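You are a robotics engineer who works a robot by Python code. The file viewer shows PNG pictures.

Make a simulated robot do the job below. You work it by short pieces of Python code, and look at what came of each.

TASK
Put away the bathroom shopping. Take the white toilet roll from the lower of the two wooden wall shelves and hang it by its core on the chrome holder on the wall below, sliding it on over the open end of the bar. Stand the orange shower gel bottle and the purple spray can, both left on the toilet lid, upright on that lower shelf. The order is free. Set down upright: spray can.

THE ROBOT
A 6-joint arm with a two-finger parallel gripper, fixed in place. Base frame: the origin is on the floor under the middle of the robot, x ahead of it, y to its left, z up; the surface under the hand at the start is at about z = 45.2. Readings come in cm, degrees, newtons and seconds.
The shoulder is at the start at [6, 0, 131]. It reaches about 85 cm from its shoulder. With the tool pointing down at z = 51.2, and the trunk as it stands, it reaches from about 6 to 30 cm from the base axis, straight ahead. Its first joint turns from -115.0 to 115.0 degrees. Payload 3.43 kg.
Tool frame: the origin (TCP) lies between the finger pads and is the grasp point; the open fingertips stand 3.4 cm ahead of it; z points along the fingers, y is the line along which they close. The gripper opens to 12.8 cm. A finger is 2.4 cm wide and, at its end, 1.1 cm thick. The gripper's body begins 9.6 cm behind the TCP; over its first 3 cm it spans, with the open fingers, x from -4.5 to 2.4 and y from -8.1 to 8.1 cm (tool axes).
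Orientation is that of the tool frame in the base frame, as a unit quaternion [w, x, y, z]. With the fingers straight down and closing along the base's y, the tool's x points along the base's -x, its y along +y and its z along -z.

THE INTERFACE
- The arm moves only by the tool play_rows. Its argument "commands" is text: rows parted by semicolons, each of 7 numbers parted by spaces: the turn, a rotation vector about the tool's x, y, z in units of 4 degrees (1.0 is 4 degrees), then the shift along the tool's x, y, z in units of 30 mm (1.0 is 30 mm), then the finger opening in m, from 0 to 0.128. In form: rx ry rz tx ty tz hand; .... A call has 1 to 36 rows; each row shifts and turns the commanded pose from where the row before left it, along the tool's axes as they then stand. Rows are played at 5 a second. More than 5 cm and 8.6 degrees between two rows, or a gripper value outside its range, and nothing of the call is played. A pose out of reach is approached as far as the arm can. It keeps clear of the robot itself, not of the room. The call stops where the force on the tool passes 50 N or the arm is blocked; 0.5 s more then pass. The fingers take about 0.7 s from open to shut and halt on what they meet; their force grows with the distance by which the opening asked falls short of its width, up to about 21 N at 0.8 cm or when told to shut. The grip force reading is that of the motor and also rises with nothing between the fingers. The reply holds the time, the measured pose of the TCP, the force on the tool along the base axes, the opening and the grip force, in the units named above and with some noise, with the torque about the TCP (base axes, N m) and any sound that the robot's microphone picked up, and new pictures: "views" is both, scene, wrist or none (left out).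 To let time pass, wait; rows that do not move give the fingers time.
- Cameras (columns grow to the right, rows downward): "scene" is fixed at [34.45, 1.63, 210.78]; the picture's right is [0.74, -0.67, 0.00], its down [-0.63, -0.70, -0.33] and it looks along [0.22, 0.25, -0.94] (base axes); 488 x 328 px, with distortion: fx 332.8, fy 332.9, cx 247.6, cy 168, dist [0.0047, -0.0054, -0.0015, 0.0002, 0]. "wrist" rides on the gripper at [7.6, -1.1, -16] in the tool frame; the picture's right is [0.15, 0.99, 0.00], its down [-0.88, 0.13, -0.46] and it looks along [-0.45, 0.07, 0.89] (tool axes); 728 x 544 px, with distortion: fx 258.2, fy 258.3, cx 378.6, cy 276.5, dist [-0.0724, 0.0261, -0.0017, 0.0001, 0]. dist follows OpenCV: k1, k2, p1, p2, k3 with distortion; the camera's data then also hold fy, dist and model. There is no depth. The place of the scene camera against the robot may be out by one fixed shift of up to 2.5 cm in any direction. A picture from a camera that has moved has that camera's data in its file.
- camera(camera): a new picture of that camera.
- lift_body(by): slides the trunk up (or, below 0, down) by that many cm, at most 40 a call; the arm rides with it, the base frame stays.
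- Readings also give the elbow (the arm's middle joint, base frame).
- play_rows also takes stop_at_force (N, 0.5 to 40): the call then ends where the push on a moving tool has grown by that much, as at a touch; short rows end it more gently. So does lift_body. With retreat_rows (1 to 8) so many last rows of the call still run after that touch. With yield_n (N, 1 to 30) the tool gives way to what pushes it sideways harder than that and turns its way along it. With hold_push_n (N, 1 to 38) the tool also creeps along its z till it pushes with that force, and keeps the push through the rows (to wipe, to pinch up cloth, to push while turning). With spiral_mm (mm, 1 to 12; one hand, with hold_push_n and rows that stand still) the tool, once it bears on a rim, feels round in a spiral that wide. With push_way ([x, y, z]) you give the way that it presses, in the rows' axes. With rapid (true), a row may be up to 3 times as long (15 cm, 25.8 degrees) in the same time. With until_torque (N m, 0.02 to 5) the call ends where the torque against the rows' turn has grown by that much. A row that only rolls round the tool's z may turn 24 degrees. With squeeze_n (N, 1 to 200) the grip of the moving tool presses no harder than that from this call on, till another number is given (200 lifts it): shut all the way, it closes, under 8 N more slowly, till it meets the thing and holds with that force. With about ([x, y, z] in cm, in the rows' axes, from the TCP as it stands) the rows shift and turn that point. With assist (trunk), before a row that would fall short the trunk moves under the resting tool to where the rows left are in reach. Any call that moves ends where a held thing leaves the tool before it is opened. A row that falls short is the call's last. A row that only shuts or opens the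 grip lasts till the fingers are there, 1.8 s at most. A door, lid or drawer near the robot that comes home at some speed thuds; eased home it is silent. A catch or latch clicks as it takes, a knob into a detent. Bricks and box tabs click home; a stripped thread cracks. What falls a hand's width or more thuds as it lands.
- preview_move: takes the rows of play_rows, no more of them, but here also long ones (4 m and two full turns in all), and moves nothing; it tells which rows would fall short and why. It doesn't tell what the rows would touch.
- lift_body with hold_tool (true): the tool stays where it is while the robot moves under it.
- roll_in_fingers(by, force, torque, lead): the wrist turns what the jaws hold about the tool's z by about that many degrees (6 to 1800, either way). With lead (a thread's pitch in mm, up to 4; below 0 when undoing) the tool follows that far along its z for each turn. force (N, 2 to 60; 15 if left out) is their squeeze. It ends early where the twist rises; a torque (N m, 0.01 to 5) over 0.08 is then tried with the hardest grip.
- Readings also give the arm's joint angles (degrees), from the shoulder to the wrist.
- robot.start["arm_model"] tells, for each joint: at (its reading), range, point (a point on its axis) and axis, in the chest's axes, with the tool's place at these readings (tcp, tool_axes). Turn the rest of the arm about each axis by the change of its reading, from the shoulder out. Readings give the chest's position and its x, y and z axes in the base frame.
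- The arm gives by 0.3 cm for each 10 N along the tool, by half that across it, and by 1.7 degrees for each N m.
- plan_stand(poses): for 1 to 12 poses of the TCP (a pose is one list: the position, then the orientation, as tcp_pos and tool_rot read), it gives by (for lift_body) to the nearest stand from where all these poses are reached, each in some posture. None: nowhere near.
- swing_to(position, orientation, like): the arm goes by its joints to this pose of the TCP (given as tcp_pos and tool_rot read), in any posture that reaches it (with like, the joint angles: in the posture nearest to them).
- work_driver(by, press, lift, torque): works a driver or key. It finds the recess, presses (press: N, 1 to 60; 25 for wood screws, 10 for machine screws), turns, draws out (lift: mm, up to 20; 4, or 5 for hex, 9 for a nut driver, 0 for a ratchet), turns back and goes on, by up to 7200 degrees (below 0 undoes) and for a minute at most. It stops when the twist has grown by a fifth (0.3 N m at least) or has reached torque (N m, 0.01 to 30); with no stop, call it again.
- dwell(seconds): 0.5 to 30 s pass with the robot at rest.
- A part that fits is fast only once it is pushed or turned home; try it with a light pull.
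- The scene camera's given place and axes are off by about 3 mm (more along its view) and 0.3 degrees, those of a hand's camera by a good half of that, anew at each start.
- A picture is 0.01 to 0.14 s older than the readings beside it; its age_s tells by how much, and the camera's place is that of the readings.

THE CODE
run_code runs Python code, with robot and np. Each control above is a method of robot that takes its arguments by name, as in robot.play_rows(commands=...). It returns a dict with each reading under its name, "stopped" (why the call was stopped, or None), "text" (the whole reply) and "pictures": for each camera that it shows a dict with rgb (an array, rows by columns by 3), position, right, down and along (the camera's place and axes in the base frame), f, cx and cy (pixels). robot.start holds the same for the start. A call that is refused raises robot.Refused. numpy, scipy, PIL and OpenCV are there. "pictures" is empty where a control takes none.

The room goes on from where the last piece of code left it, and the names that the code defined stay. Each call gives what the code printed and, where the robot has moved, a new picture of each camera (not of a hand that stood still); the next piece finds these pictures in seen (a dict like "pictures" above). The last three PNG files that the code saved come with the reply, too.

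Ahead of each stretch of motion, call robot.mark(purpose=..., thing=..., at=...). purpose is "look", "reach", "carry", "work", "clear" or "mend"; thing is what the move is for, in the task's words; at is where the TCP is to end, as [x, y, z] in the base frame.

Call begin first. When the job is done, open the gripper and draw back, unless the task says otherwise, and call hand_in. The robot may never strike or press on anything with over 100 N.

Request:
begin()

```text
The code runs in /workdir/runs/start0.
t: 0.0
tcp_pos: [32.44, 18.77, 149.96]
tool_rot: [0.0, 0.0, 1.0, 0.0]
wrist_force: [-1.0, -0.6, 0.5]
ft_torque: [0.03, -0.03, 0.0]
gripper_width: 12.8
finger_force: 0.1
joint angles: [-35.4, 4.3, 0.0, 63.5, 0.0, 112.3, 35.4]
elbow: [10.58, 3.32, 160.46]
trunk travel left (down, up): [-99.0, 0.0]
chest position: [-0.11, 0.07, 130.92]
chest axes: [[1.0, -0.0004, 0.0], [0.0004, 1.0, 0.0], [0.0, 0.0, 1.0]]
at 0 s; pictures: scene, wrist
```

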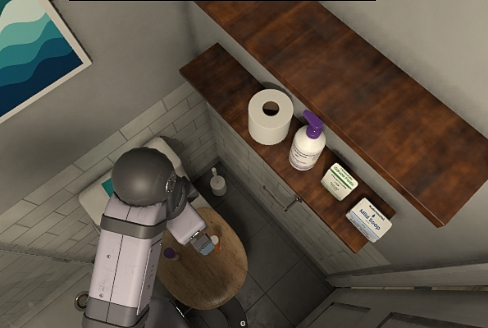

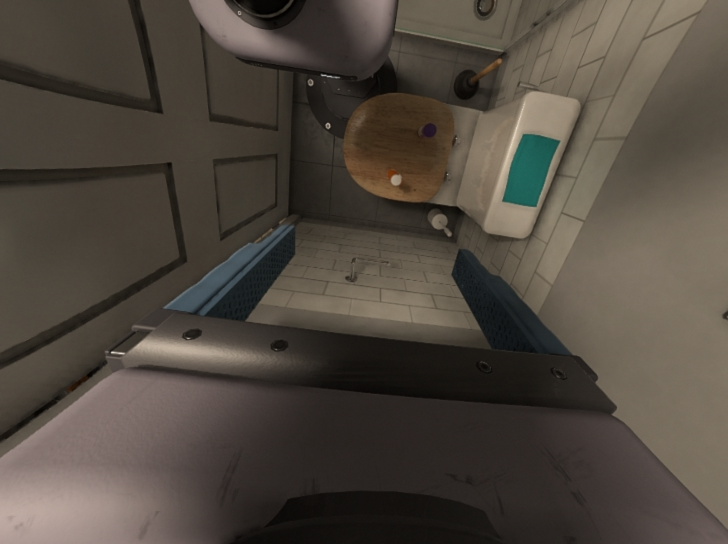

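```python
import numpy as np, cv2
from PIL import Image
s=robot.start
for k,v in s.items():
    if k!='pictures': print(k, v)
for c,p in s['pictures'].items():
    print(c,{k:v for k,v in p.items() if k!='rgb'})
def save(name,img,box=None,k=3):
    if box is not None: img=img[box[1]:box[3],box[0]:box[2]]
    im=cv2.resize(img,None,fx=k,fy=k,interpolation=cv2.INTER_CUBIC)
    Image.fromarray(im).save(name)
save('a.png',s['pictures']['scene']['rgb'],k=3)
save('b.png',s['pictures']['wrist']['rgb'],box=(270,30,600,330),k=4)
print([m for m in dir(robot) if not m.startswith('_')])
```

```text
stopped None
text t: 0.0
tcp_pos: [32.44, 18.77, 149.96]
tool_rot: [0.0, 0.0, 1.0, 0.0]
wrist_force: [-1.0, -0.6, 0.5]
ft_torque: [0.03, -0.03, 0.0]
gripper_width: 12.8
finger_force: 0.1
joint angles: [-35.4, 4.3, 0.0, 63.5, 0.0, 112.3, 35.4]
elbow: [10.58, 3.32, 160.46]
trunk travel left (down, up): [-99.0, 0.0]
chest position: [-0.11, 0.07, 130.92]
chest axes: [[1.0, -0.0004, 0.0], [0.0004, 1.0, 0.0], [0.0, 0.0, 1.0]]
t 0.0
tcp_pos [32.44, 18.77, 149.96]
tool_rot [0.0, 0.0, 1.0, 0.0]
wrist_force [-1.0, -0.6, 0.5]
ft_torque [0.03, -0.03, 0.0]
gripper_width 12.8
finger_force 0.1
joint angles [-35.4, 4.3, 0.0, 63.5, 0.0, 112.3, 35.4]
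elbow [10.58, 3.32, 160.46]
trunk travel left (down, up) [-99.0, 0.0]
chest position [-0.11, 0.07, 130.92]
chest axes [[1.0, -0.0004, 0.0], [0.0004, 1.0, 0.0], [0.0, 0.0, 1.0]]
arm_model {'at': [-35.4, 4.26, 0.0, 63.45, -0.01, 112.28, 35.41], 'range': [[-112.0, 112.0], [-18.0, 155.0], [0.0, 0.0], [2.0, 147.0], [-164.0, 164.0], [-115.0, 115.0], [-172.0, 172.0]], 'point': [[6.0, 0.0, -10.0], [6.0, 0.0, 0.0], [6.54, 0.38, 8.89], [10.64, 3.3, 29.36], [16.88, 7.73, 36.27], [32.42, 18.77, 44.09], [32.42, 18.77, 37.09]], 'axis': [[0.0, 0.0, -1.0], [-0.5792, 0.8152, 0.0], [0.0, 0.0, 0.0], [-0.5792, 0.8152, 0.0], [0.7543, 0.536, 0.3792], [-0.5792, 0.8152, -0.0001], [0.0001, -0.0001, -1.0]], 'slides': [False, False, False, False, False, False, False], 'tcp': [32.42, 18.77, 18.99], 'tool_axes': [[-1.0, 0.0003, -0.0001], [0.0003, 1.0, -0.0001], [0.0001, -0.0001, -1.0]]}
scene {'position': array([ 34.45,   1.63, 210.78]), 'right': array([ 0.7441, -0.6681,  0.    ]), 'down': array([-0.6298, -0.7014, -0.3338]), 'along': array([ 0.223 ,  0.2483, -0.9427]), 'f': 332.8, 'cx': 247.6, 'cy': 168.0, 'fy': 332.9, 'dist': array([ 0.0047, -0.0054, -0.0015,  0.0002,  0.    ]), 'model': 'radial', 'age_s': 0.067}
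wrist {'position': array([ 24.8 ,  17.45, 165.87]), 'right': array([-0.1466,  0.9892,  0.0011]), 'down': array([0.8806, 0.13  , 0.4558]), 'along': array([ 0.4507,  0.0678, -0.8901]), 'f': 258.2, 'cx': 378.6, 'cy': 276.5, 'fy': 258.3, 'dist': array([-0.0724,  0.0261, -0.0017,  0.0001,  0.    ]), 'model': 'radial', 'age_s': 0.085}
['Refused', 'start']
at 0 s; pictures: a.png, b.png
```

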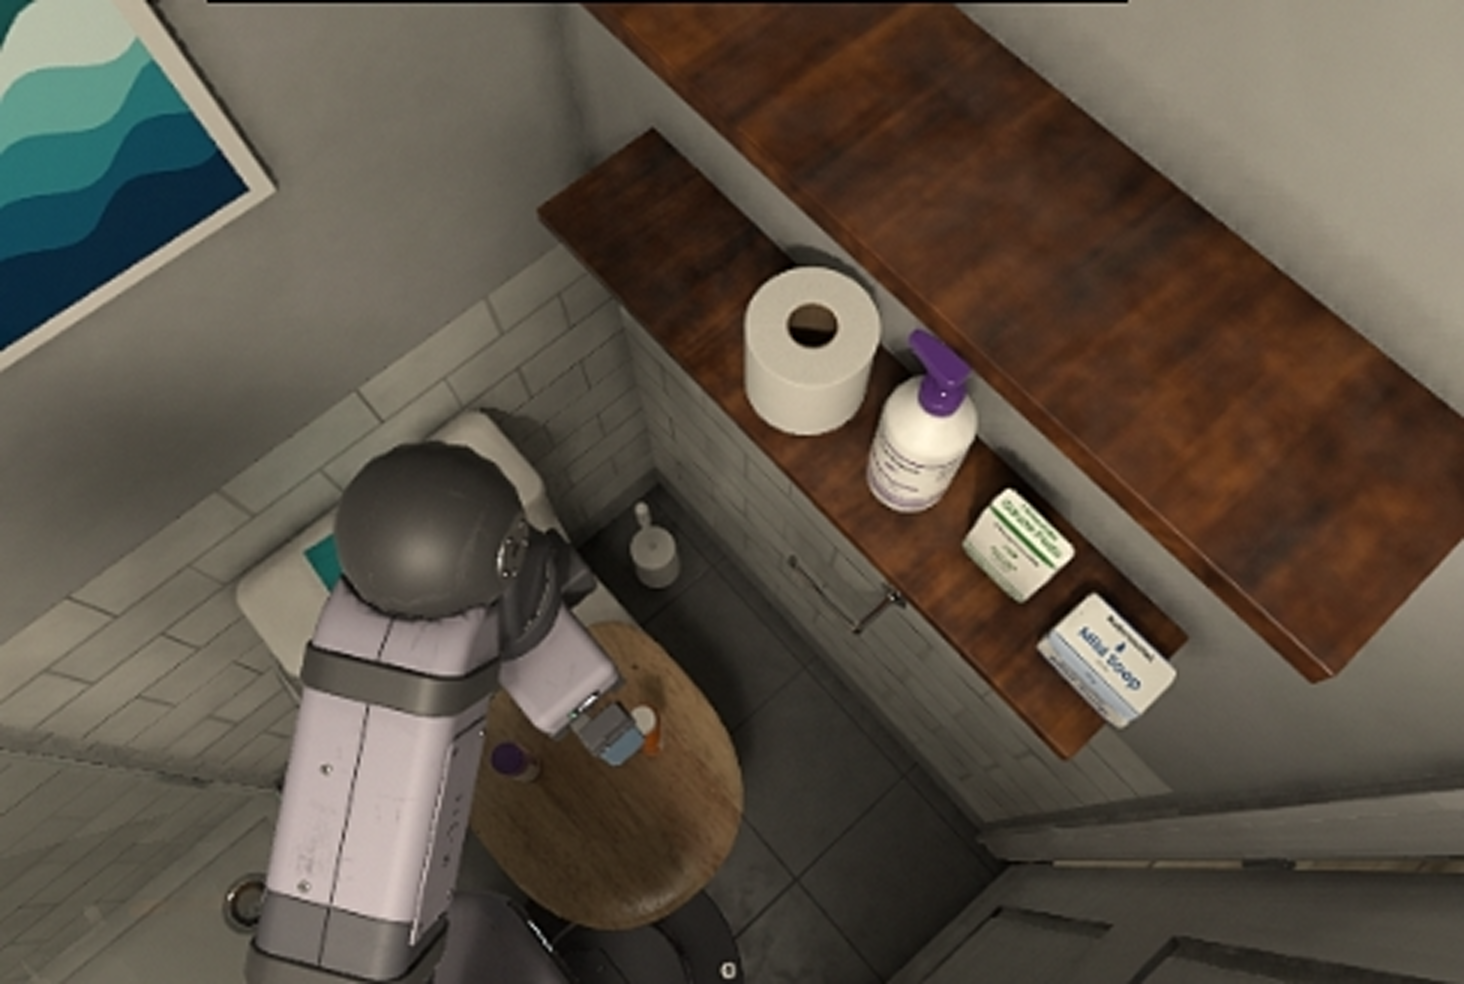

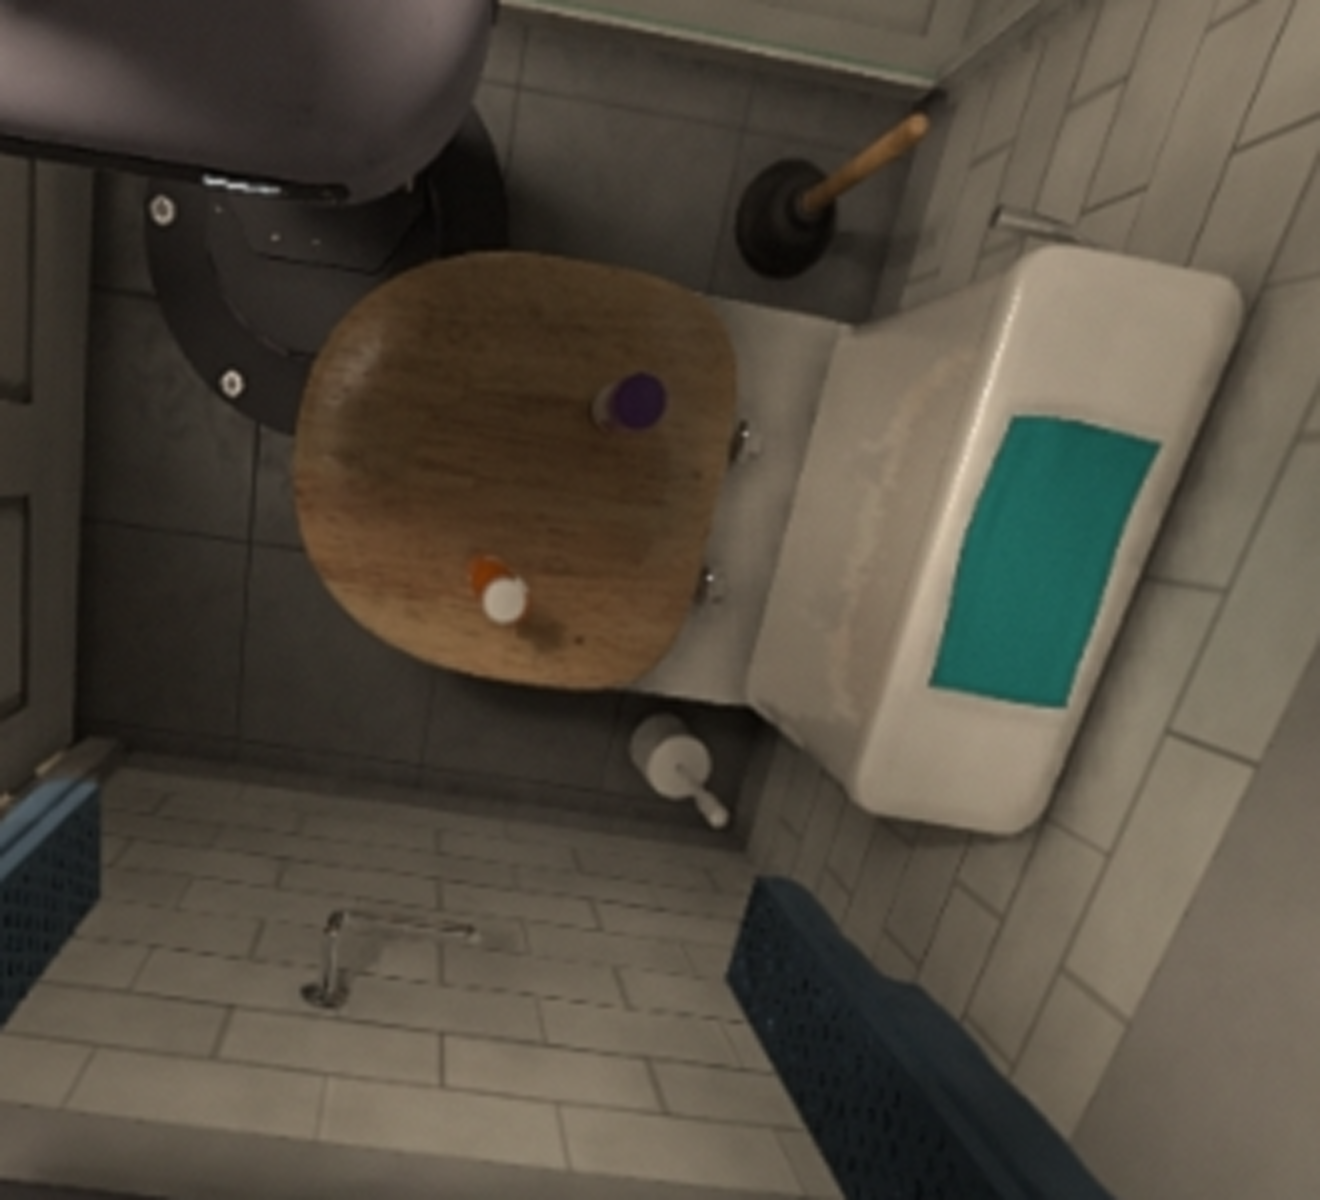

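```python
from scipy.spatial.transform import Rotation as Rot
def K(p): return np.array([[p['f'],0,p['cx']],[0,p.get('fy',p['f']),p['cy']],[0,0,1.]])
def RC(p): 
    M=np.stack([p['right'],p['down'],p['along']],1)
    u,_,vt=np.linalg.svd(M); return u@vt
def ray(p,u,v):
    n=cv2.undistortPointsIter(np.array([[[u,v]]],float),K(p),np.array(p['dist'],float),None,None,(cv2.TERM_CRITERIA_COUNT|cv2.TERM_CRITERIA_EPS,100,1e-9))[0,0]
    d=RC(p)@np.array([n[0],n[1],1.]); return np.array(p['position'],float),d/np.linalg.norm(d)
def hit(p,u,v,ax,val):
    o,d=ray(p,u,v); return o+d*(val-o[ax])/d[ax]
def proj(p,P):
    P=np.atleast_2d(np.array(P,float)); c=(P-p['position'])@RC(p)
    return cv2.projectPoints(c,np.zeros(3),np.zeros(3),K(p),np.array(p['dist'],float))[0][:,0]
def tri(*obs):
    A=np.zeros((3,3));b=np.zeros(3);rs=[]
    for p,u,v in obs:
        o,d=ray(p,u,v);M=np.eye(3)-np.outer(d,d);A+=M;b+=M@o;rs.append((o,M))
    X=np.linalg.solve(A,b); return X.round(2),[round(float(np.linalg.norm(M@(X-o))),2) for o,M in rs]
def shot(cam,n=6):
    ps=[robot.camera(camera=cam)['pictures'][cam] for i in range(n)]
    p=dict(ps[-1]); p['rgb']=np.mean([q['rgb'].astype(float) for q in ps],0).round().astype(np.uint8)
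    for k in('position','right','down','along'): p[k]=np.mean([q[k] for q in ps],0)
    return p
def view(name,p,box=None,k=4,gain=1.0,step=10,pts=None,gamma=1.0):
    img=p['rgb']
    if box is None: box=(0,0,img.shape[1],img.shape[0])
    im=img[box[1]:box[3],box[0]:box[2]].astype(float)
    im=np.clip(255*(im*gain/255)**gamma,0,255).astype(np.uint8)
    im=cv2.resize(im,None,fx=k,fy=k,interpolation=cv2.INTER_CUBIC)
    for u in range((box[0]//step+1)*step,box[2],step):
        x=int((u-box[0]+.5)*k); cv2.line(im,(x,0),(x,8),(255,255,0),1); cv2.putText(im,str(u),(x-12,20),0,.38,(255,255,0),1)
    for v in range((box[1]//step+1)*step,box[3],step):
        y=int((v-box[1]+.5)*k); cv2.line(im,(0,y),(8,y),(255,255,0),1); cv2.putText(im,str(v),(10,y+4),0,.38,(255,255,0),1)
    if pts is not None:
        for u,v in pts: 
            if abs(u)<5000 and abs(v)<5000: cv2.circle(im,(int((u-box[0]+.5)*k),int((v-box[1]+.5)*k)),1,(0,255,0),-1)
    Image.fromarray(im).save(name)
S0=shot('scene',8);W0=shot('wrist',8)
view('a.png',S0,(170,30,410,270),5,gamma=.7)
view('b.png',S0,(150,160,320,290),8,gamma=.7)
view('c.png',W0,(330,100,470,300),6,gamma=.7)
```

```text
at 0 s; pictures: a.png, b.png, c.png
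```

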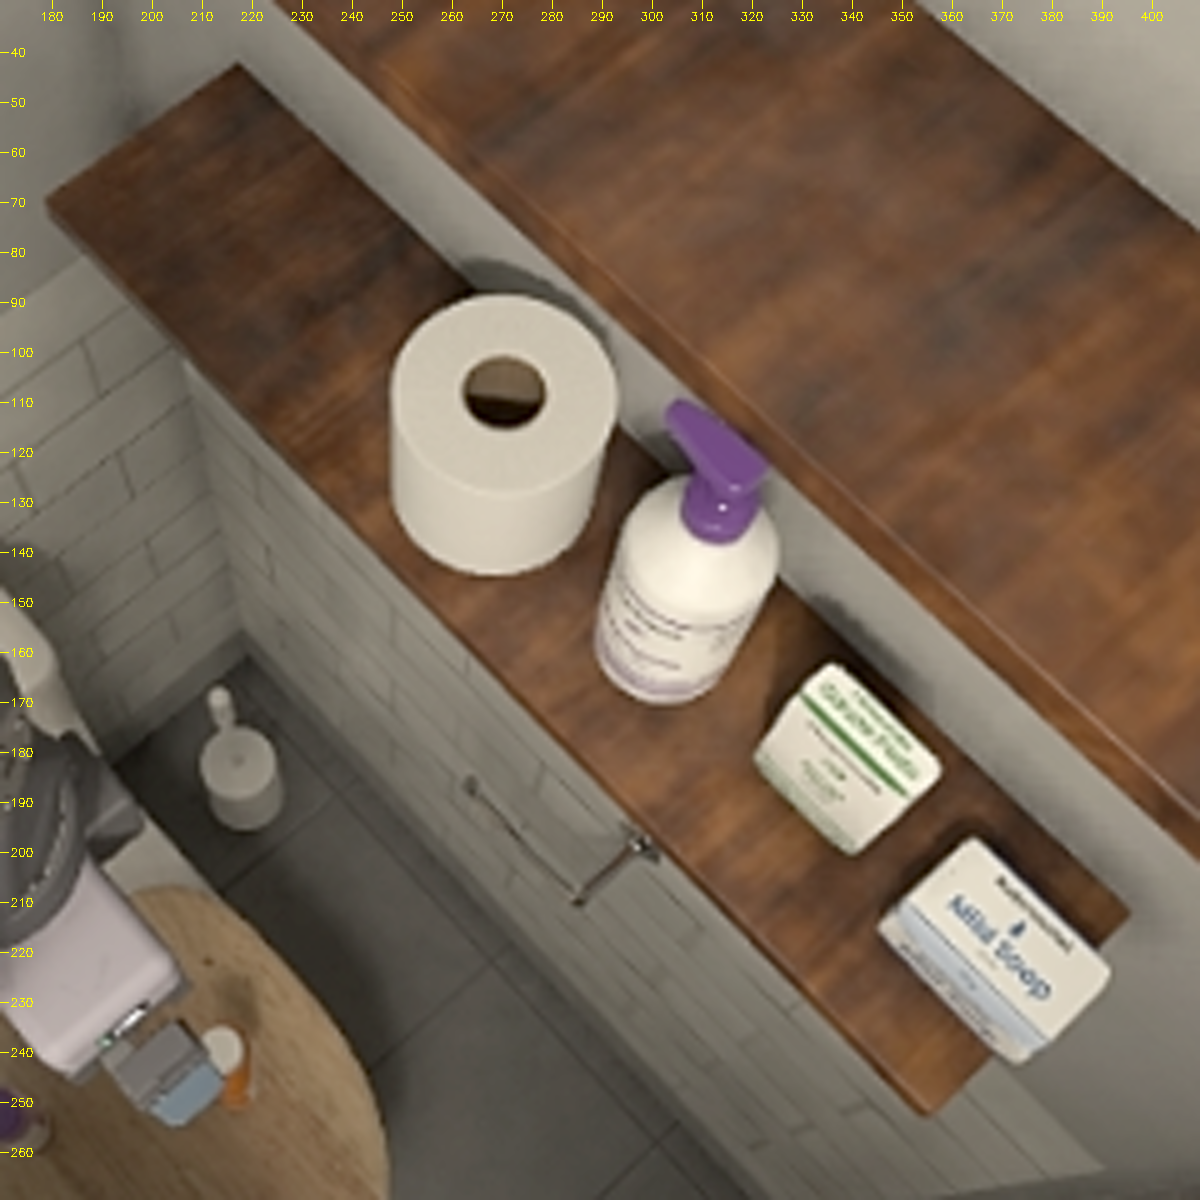

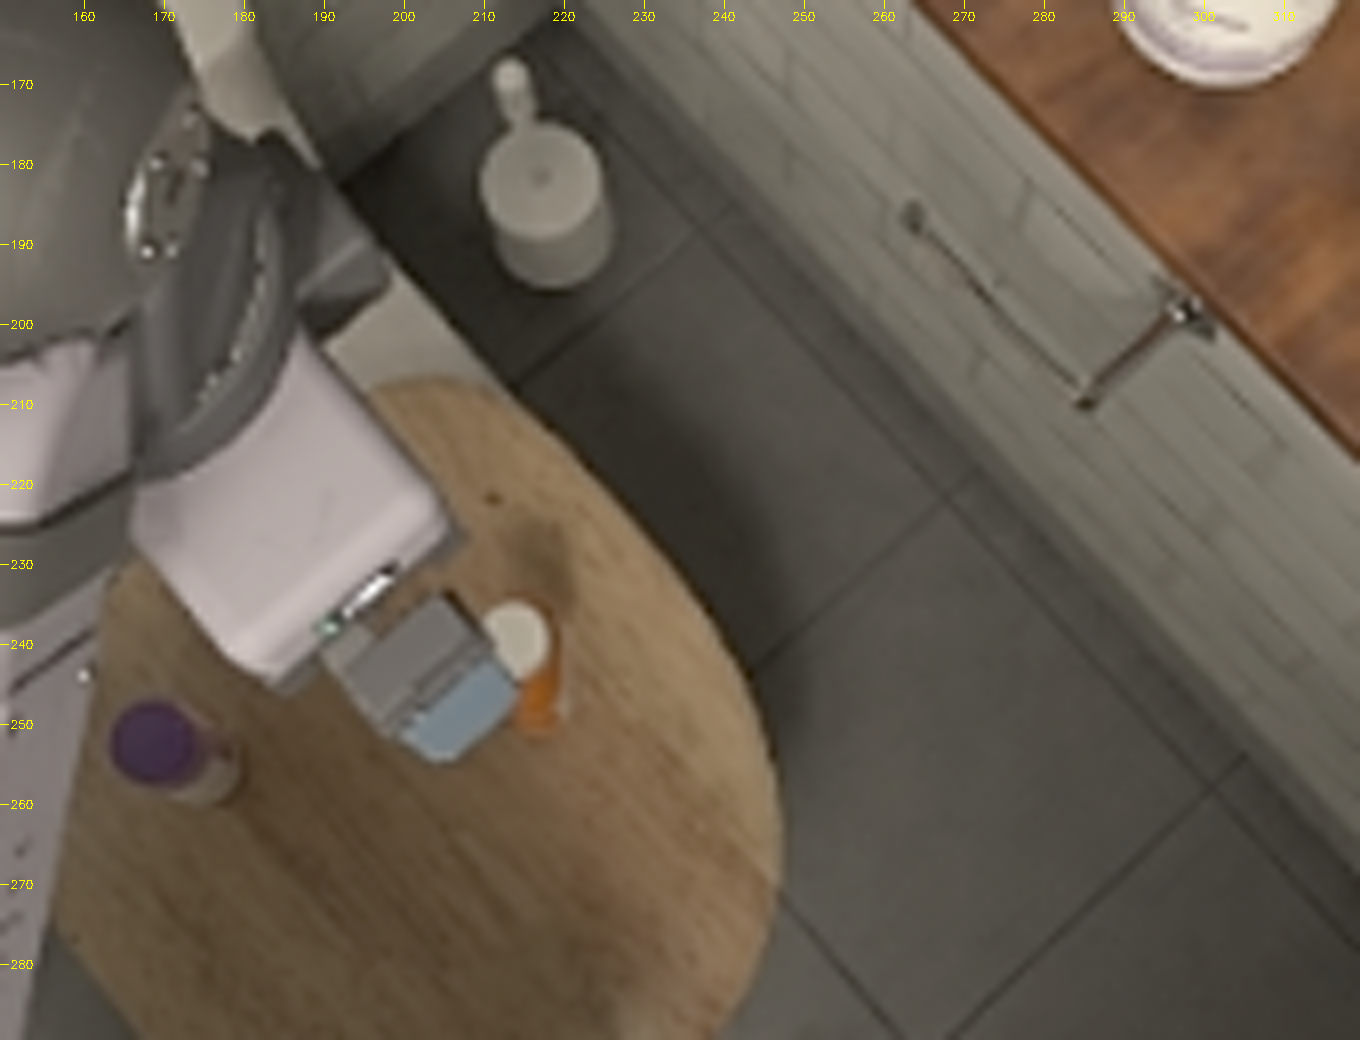

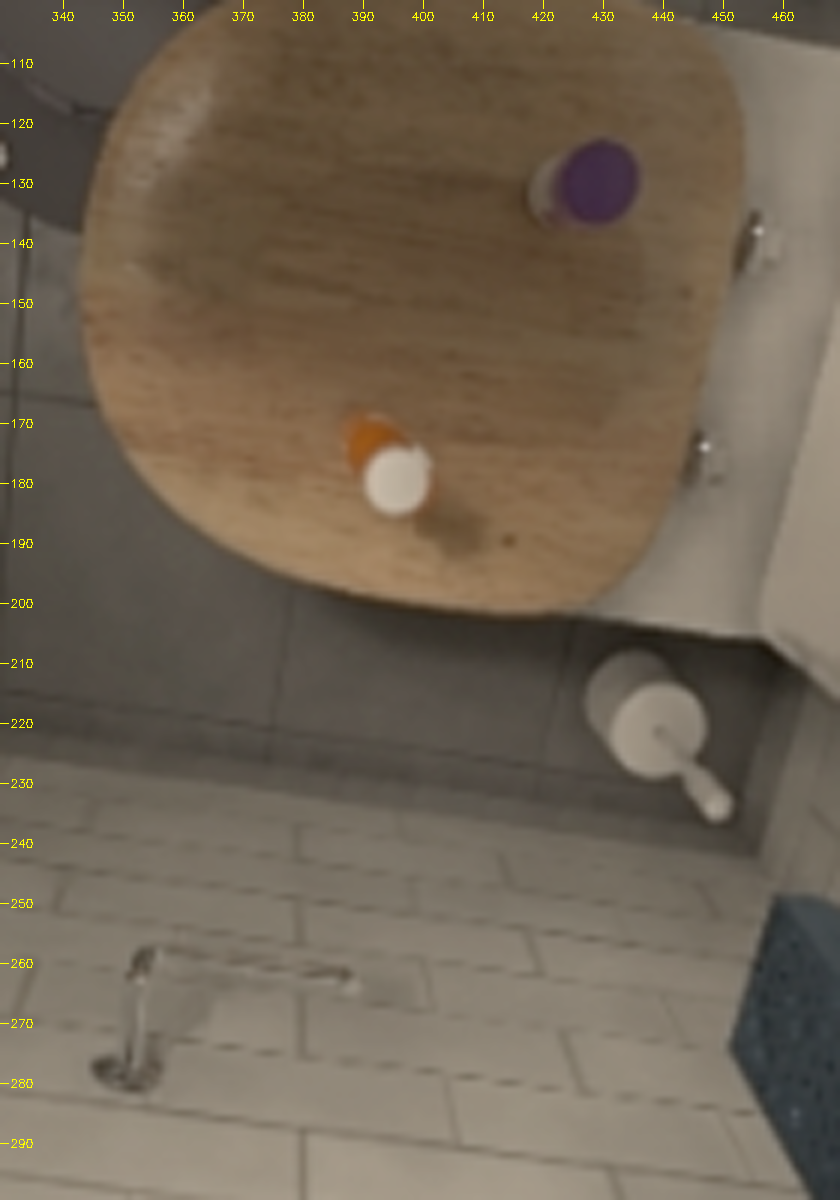

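```python
np.set_printoptions(suppress=True,precision=2)
print('can top',tri((S0,169,252.3),(W0,429.3,129.6)))
print('gel top',tri((S0,213.6,239.3),(W0,395.7,179.4)))
print('spot',tri((S0,211.1,221.7),(W0,414.2,189.5)), hit(S0,211.1,221.7,2,45.2),hit(W0,414.2,189.5,2,45.2))
print('brush top',tri((S0,213.3,169),(W0,448.8,233.7)))
print('brush mid',tri((S0,217.2,181.7),(W0,439.3,221.2)))
print('bar tip',tri((S0,263.7,186.5),(W0,388,263)))
print('bar corner',tri((S0,285.2,209.5),(W0,353.8,259)))
print('bar base',tri((S0,298,198.5),(W0,350.8,278)))
print('floor cross',tri((S0,267.6,222.6),(W0,375,223.5)),hit(S0,267.6,222.6,2,0),hit(W0,375,223.5,2,0))
print('floor cross2',tri((S0,237.5,188.7),(W0,420,228.5)),hit(S0,237.5,188.7,2,0),hit(W0,420,228.5,2,0))
print('floor corner',hit(S0,218.7,161,2,0),hit(W0,452,236,2,0))
for X in (70,72,74,76,78):
    a=hit(S0,217.3,42,0,X);b=hit(S0,395.8,212,0,X)
    z=(a[2]+b[2])/2
    print(X,a,b,hit(S0,178.8,69.8,2,z),hit(S0,355.5,251.5,2,z))
    a=hit(S0,353,30,0,X);b=hit(S0,487,139,0,X);print('  upper',a,b,hit(S0,444,224,2,a[2]),hit(S0,310,104,2,a[2]))
view('a.png',W0,None,2,gamma=.7,step=50)
```

```text
can top (array([16.53, 36.53, 52.37]), [0.66, 0.66])
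gel top (array([35.96, 26.34, 58.16]), [0.43, 0.43])
spot (array([41.16, 37.56, 37.48]), [0.36, 0.36]) [41.05 36.26 45.2 ] [39.99 36.07 45.2 ]
brush top (array([62.36, 62.54, 28.4 ]), [0.01, 0.01])
brush mid (array([63.  , 63.66, -0.78]), [0.02, 0.02])
bar tip (array([67.81, 27.95, 67.52]), [0.07, 0.07])
bar corner (array([67.13, 13.77, 69.76]), [0.1, 0.1])
bar base (array([73.61, 13.4 , 73.88]), [0.13, 0.13])
floor cross (array([68.5 , 21.29,  6.31]), [0.67, 0.67]) [69.18 21.3   0.  ] [70.61 22.04  0.  ]
floor cross2 (array([70.63, 52.41, -4.57]), [0.49, 0.49]) [69.73 50.85  0.  ] [69.54 51.95  0.  ]
floor corner [73.11 73.96  0.  ] [71.35 74.44  0.  ]
70 [ 70.    53.53 136.94] [ 70.    -9.08 136.25] [ 56.83  53.71 136.6 ] [ 56.57  -8.8  136.6 ]
  upper [ 70.    17.82 170.95] [ 70.    -5.86 170.75] [ 56.6   -8.89 170.95] [ 56.36  13.32 170.95]
72 [ 72.    56.45 132.79] [ 72.    -9.69 132.06] [ 58.09  56.64 132.42] [ 57.82  -9.39 132.42]
  upper [ 72.    18.73 168.71] [ 72.    -6.28 168.5 ] [ 57.84  -9.48 168.71] [ 57.59  13.98 168.71]
74 [ 74.    59.36 128.63] [ 74.   -10.29 127.87] [ 59.35  59.57 128.25] [ 59.06  -9.98 128.25]
  upper [ 74.    19.64 166.47] [ 74.    -6.7  166.25] [ 59.09 -10.08 166.47] [ 58.82  14.63 166.47]
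76 [ 76.    62.28 124.48] [ 76.   -10.89 123.67] [ 60.61  62.5  124.08] [ 60.3  -10.56 124.08]
  upper [ 76.    20.55 164.23] [ 76.    -7.12 164.  ] [ 60.34 -10.67 164.23] [ 60.05  15.29 164.23]
78 [ 78.    65.2  120.33] [ 78.   -11.5  119.48] [ 61.87  65.43 119.9 ] [ 61.55 -11.15 119.9 ]
  upper [ 78.    21.46 161.99] [ 78.    -7.55 161.74] [ 61.58 -11.26 161.99] [ 61.29  15.95 161.99]
at 0 s; pictures: a.png
```

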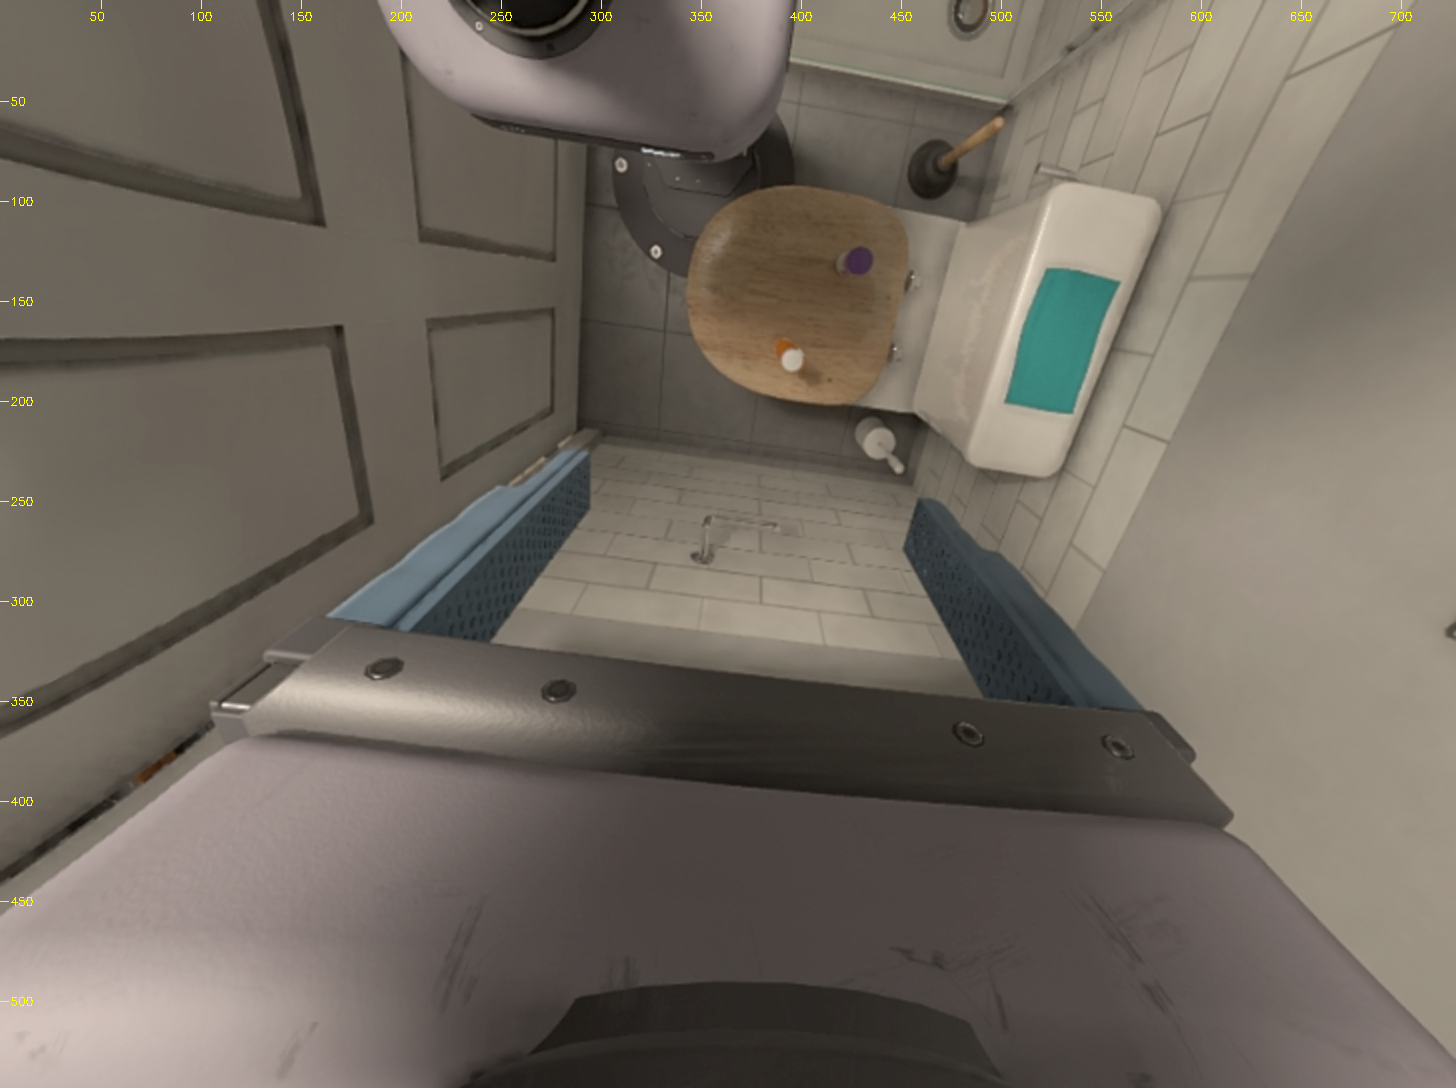

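```python
from scipy.optimize import least_squares
from scipy.spatial.transform import Slerp
AM=robot.start['arm_model']
def fk(q,chest=(-0.11,0.07,130.92),full=False):
    R=np.eye(3);t=np.zeros(3);pts=[]
    for i in range(7):
        a=np.array(AM['axis'][i]);p=np.array(AM['point'][i]);pts.append(R@p+t+chest)
        if np.linalg.norm(a)<.5: continue
        Ri=Rot.from_rotvec(a/np.linalg.norm(a)*np.radians(q[i]-AM['at'][i])).as_matrix()
        t=t+R@(p-Ri@p);R=R@Ri
    P=R@np.array(AM['tcp'])+t+chest;T=R@np.array(AM['tool_axes']).T
    return (P,T,pts) if full else (P,T)
IDX=[0,1,3,4,5,6];LO=np.array([AM['range'][i][0] for i in IDX]);HI=np.array([AM['range'][i][1] for i in IDX])
def ik(P,T,q0,cz=130.92):
    def f(x):
        q=np.zeros(7);q[IDX]=x;p,t=fk(q,(-0.11,0.07,cz))
        return np.r_[p-P,20*Rot.from_matrix(t@T.T).as_rotvec()]
    r=least_squares(f,np.clip(np.array(q0,float)[IDX],LO+.01,HI-.01),bounds=(LO,HI))
    q=np.zeros(7);q[IDX]=r.x;return q,np.linalg.norm(r.fun)
def ori(yaw,pitch,roll=0):
    # pitch: down from level; roll 0: camera below
    T0=np.array([[0,0,1],[0,1,0],[-1,0,0.]])
    return Rot.from_euler('z',yaw,degrees=True).as_matrix()@Rot.from_euler('y',pitch,degrees=True).as_matrix()@T0@Rot.from_euler('z',roll,degrees=True).as_matrix()
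def q2m(q): return Rot.from_quat([q[1],q[2],q[3],q[0]]).as_matrix()
def m2q(T): x=Rot.from_matrix(T).as_quat();return [x[3],x[0],x[1],x[2]]
last=robot.start
def pose(r=None):
    r=r or last; return np.array(r['tcp_pos'],float),q2m(r['tool_rot'])
def rows(P0,T0,path):
    out=[]
    for P,T,g in path:
        rv=np.degrees(Rot.from_matrix(T0.T@T).as_rotvec())/4;d=T0.T@(P-P0)/3
        out.append(' '.join('%.4f'%v for v in (*rv,*d,g/100)));P0,T0=P,T
    return ';'.join(out)
def ease(n,a=.25,e0=True,e1=True):
    t=(np.arange(n)+.5)/n;v=np.ones(n)
    if e0:v=np.minimum(v,t/a+.15)
    if e1:v=np.minimum(v,(1-t)/a+.15)
    return np.cumsum(v)/v.sum()
def curve(ctrl,T0,T1,g0,g1=None,vs=3.,ws=6.,n=None,e0=True,e1=True):
    # Bezier through control points
    C=[np.array(c,float) for c in ctrl];g1=g0 if g1 is None else g1
    def bz(t):
        c=C
        while len(c)>1:c=[(1-t)*a+t*b for a,b in zip(c,c[1:])]
        return c[0]
    tt=np.linspace(0,1,200);pp=np.array([bz(t) for t in tt]);L=np.r_[0,np.cumsum(np.linalg.norm(np.diff(pp,axis=0),axis=1))]+tt*1e-6
    ang=np.degrees(Rot.from_matrix(T0.T@T1).magnitude())
    n=n or max(2,int(np.ceil(1.25*max(L[-1]/vs,ang/ws))))
    sl=Slerp([0,1],Rot.from_matrix([T0,T1]))
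    return [(bz(np.interp(s*L[-1],L,tt)),sl(min(s,1)).as_matrix(),g0+(g1-g0)*s) for s in ease(n,e0=e0,e1=e1)]
def show(r):
    print({k:r.get(k) for k in ('t','stopped','tcp_pos','tool_rot','wrist_force','ft_torque','gripper_width','finger_force','joint angles','elbow','chest position')})
    ex=[l for l in r['text'].split('\n') if l.split(':')[0] not in ('t','tcp_pos','tool_rot','wrist_force','ft_torque','gripper_width','finger_force','joint angles','elbow','chest position','chest axes','trunk travel left (down, up)')]
    if ex:print(ex)
def play(path,**kw):
    global last
    last=robot.play_rows(commands=rows(*pose(),path),**kw);show(last);return last
def check(path,q=None,cz=None,every=3):
    q=last['joint angles'] if q is None else q;cz=cz or last['chest position'][2]
    for i,(P,T,g) in enumerate(path):
        q,e=ik(P,T,q,cz)
        if i%every==0 or i==len(path)-1 or e>.1:
            pts=fk(q,(-.11,.07,cz),True)[2];print(i,P.round(1),q.round(0),'err %.2f'%e,'elb',pts[3].round(0),'wr',pts[5].round(0))
    return q
# roll from the scene picture
for z in (126,128,130):
    c=hit(S0,270.5,108,2,z+10);print(z,'roll',c,'dia',np.linalg.norm(hit(S0,248,108,2,z+10)-hit(S0,293.2,108,2,z+10)),'core',np.linalg.norm(hit(S0,262.2,108,2,z+10)-hit(S0,278.8,108,2,z+10)),'front bottom',hit(S0,268,144.5,2,z),'pump',hit(S0,302.5,157,2,z),np.linalg.norm(hit(S0,302.5,157,2,z)-hit(S0,288.5,157,2,z)))
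P0,T0=pose()
path1=curve([P0,[38,26,140],[48,30,134]],T0,ori(0,0),12.8)
check(path1)
print(robot.preview_move(commands=rows(P0,T0,path1))['text'])
```

```text
126 roll [ 67.29  29.48 136.  ] dia 11.497939853934398 core 4.222781147406969 front bottom [ 63.32  25.33 126.  ] pump [ 67.8   16.31 126.  ] 3.825936671041311
128 roll [ 66.41  28.73 138.  ] dia 11.190426084104633 core 4.109842363041972 front bottom [ 62.64  24.77 128.  ] pump [ 67.01  15.96 128.  ] 3.735681028884168
130 roll [ 65.53  27.99 140.  ] dia 10.882912314274892 core 3.9969035786769864 front bottom [ 61.96  24.21 130.  ] pump [ 66.23  15.62 130.  ] 3.645425386727025
0 [ 32.6  19.  149.7] [-36.   4.   0.  65.  -1. 110.  36.] err 0.00 elb [ 10.   3. 160.] wr [ 32.  19. 175.]
3 [ 34.1  20.7 147.3] [-43.  -3.   0.  78.  -9.  95.  41.] err 0.00 elb [  7.   1. 161.] wr [ 28.  21. 172.]
6 [ 36.6  23.2 143.9] [-52.  -8.   0.  96. -25.  74.  55.] err 0.00 elb [  5.  -1. 161.] wr [ 24.  23. 165.]
9 [ 39.4  25.4 140.7] [-60.  -8.   0. 111. -48.  59.  79.] err 0.00 elb [  5.  -1. 161.] wr [ 21.  25. 157.]
12 [ 42.7  27.5 137.7] [-63.  -1.   0. 122. -80.  55. 111.] err 0.00 elb [  7.   3. 161.] wr [ 20.  27. 148.]
15 [ 46.2  29.2 135.1] [ -62.   13.    0.  125. -106.   66.  140.] err 0.00 elb [ 11.   9. 159.] wr [ 21.  29. 139.]
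18 [ 48.  30. 134.] [ -60.   22.    0.  123. -115.   74.  149.] err 0.00 elb [ 13.  13. 157.] wr [ 23.  30. 134.]
every row is in reach
at 0 s; pictures: scene, wrist
```

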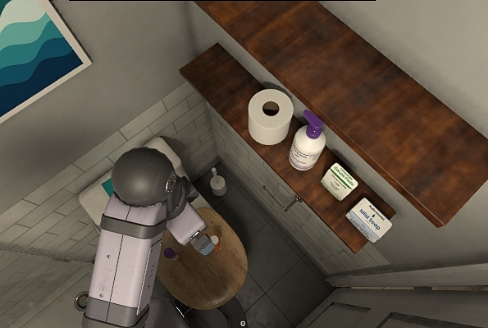

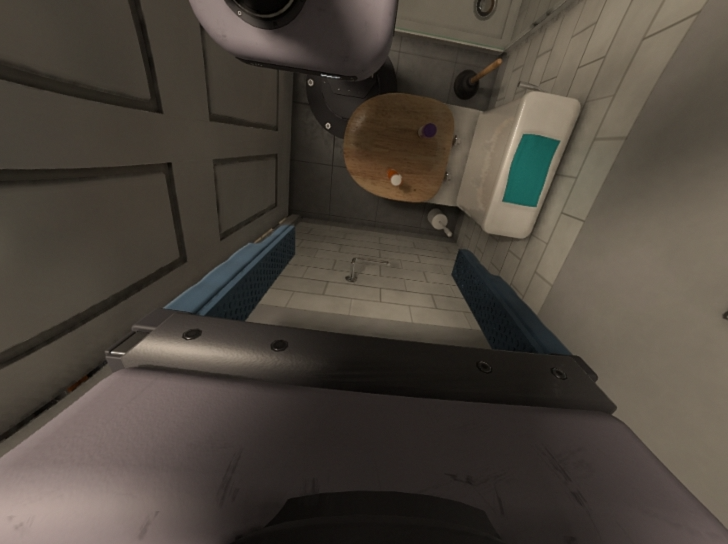

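```python
P0,T0=pose()
path1=curve([P0,[38,26,139],[49,29,134]],T0,ori(0,0),12.8)
robot.mark(purpose='reach',thing='white toilet roll',at=[66,29,133.5])
play(path1)
S1=shot('scene',8);W1=shot('wrist',8)
view('a.png',W1,None,2,gamma=.7,step=50)
view('b.png',S1,None,3,gamma=.7,step=20)
```

```text
{'t': 4.2, 'stopped': None, 'tcp_pos': [48.94, 29.13, 134.13], 'tool_rot': [0.707, 0.001, 0.707, -0.001], 'wrist_force': [0.9, 0.9, 0.6], 'ft_torque': [0.01, 0.02, 0.01], 'gripper_width': 12.8, 'finger_force': 0.0, 'joint angles': [-58.4, 21.8, 0.0, 124.1, -116.9, 73.0, 150.0], 'elbow': [13.57, 12.32, 157.17], 'chest position': [-0.09, 0.1, 130.92]}
["joints allow a turn about the tool's z of: [20.0, -320.0]"]
at 4 s; pictures: scene, wrist, a.png, b.png
```

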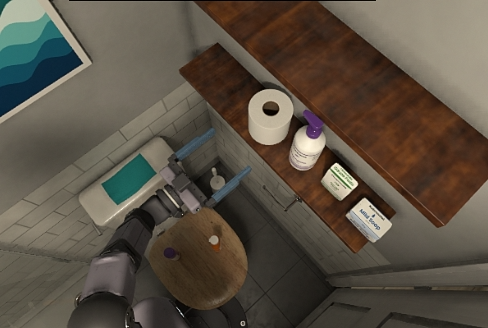

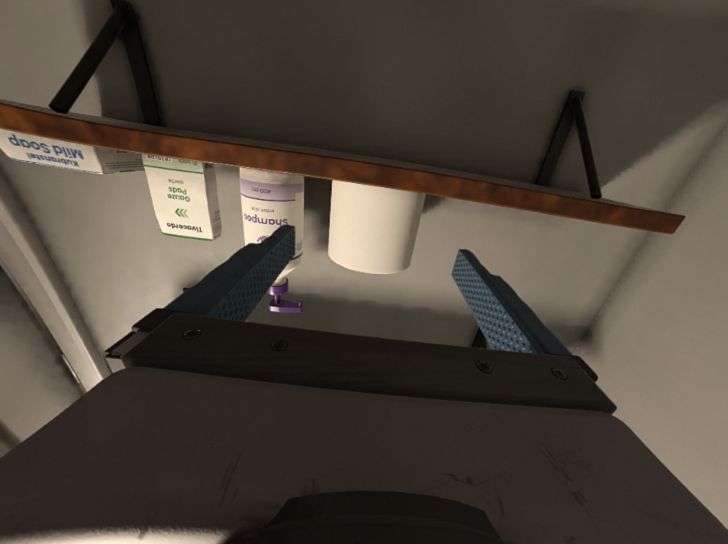

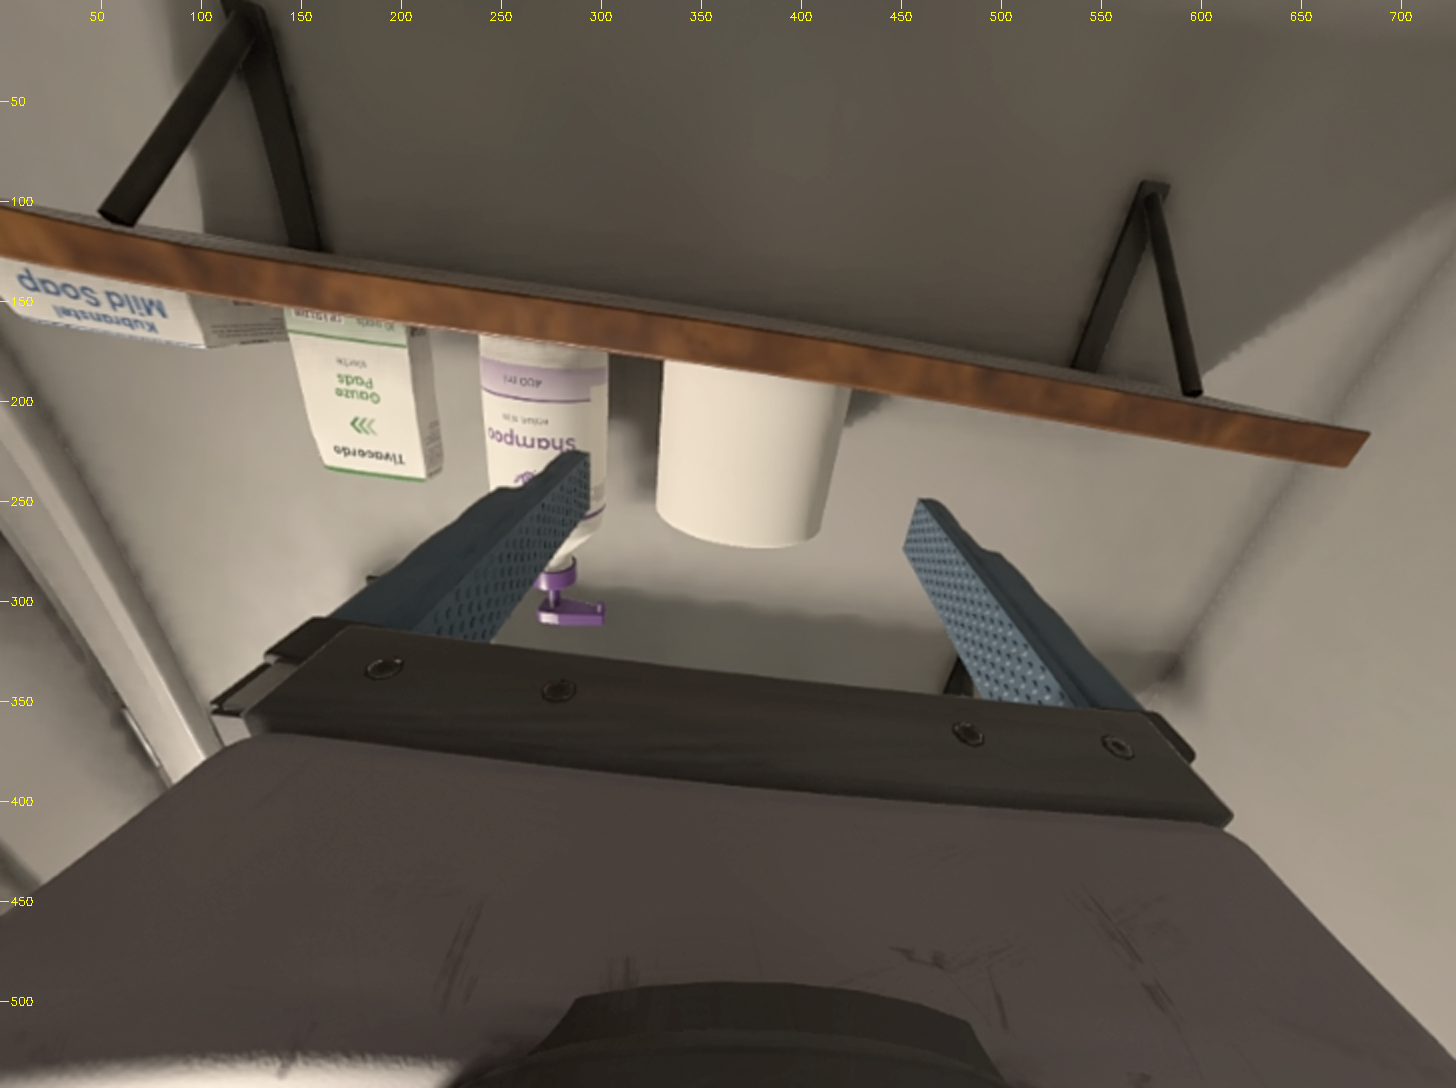

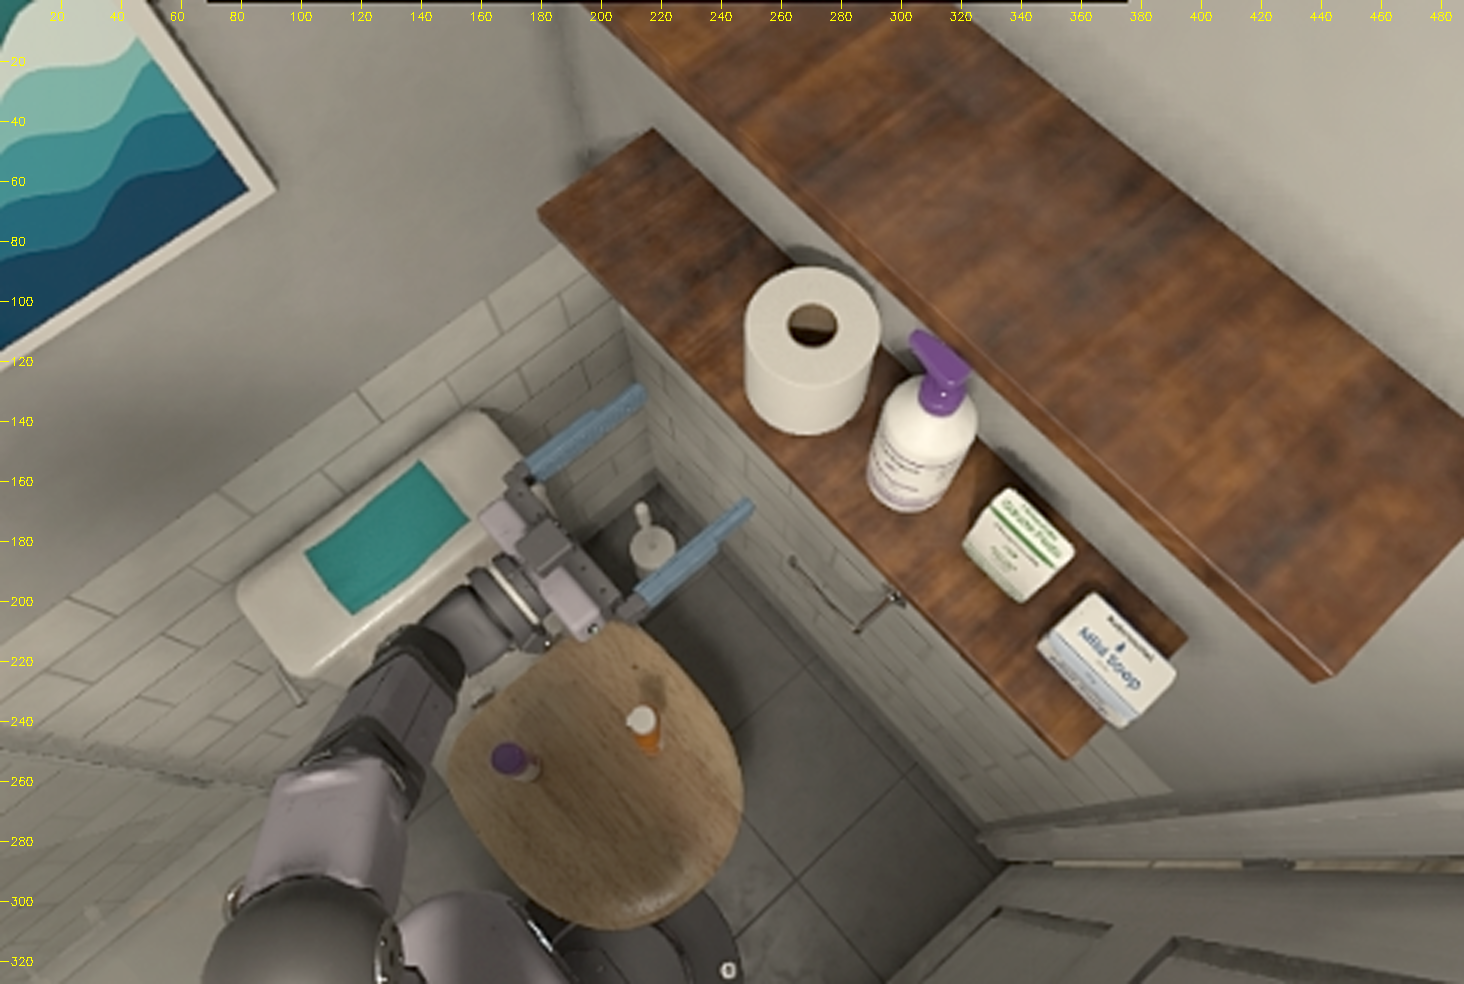

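```python
P,T=pose()
tips=[P+T@np.array([a,b,3.4]) for a in(-1.2,1.2) for b in(-6.4,6.4,-7.5,7.5)]
print(proj(S1,tips))
view('a.png',S1,(150,110,270,225),10,gamma=.7,pts=proj(S1,tips))
view('b.png',W1,(130,140,440,330),4,gamma=.9)
view('c.png',S1,(155,220,235,275),14,gamma=.8,step=5)
print('shelf corner',tri((S1,178.8,69.8),(W1,672.5,232.5)))
print('pump tip',tri((S1,304.5,111.3),(W1,301.5,310.5)))
```

```text
[[244.31 164.41]
 [210.46 128.65]
 [247.35 167.61]
 [207.67 125.7 ]
 [244.4  167.74]
 [211.44 132.8 ]
 [247.35 170.86]
 [208.72 129.91]]
shelf corner (array([ 58.48,  59.14, 129.54]), [0.66, 0.66])
pump tip (array([ 65.61,  19.23, 150.52]), [0.34, 0.34])
at 4 s; pictures: a.png, b.png, c.png
```

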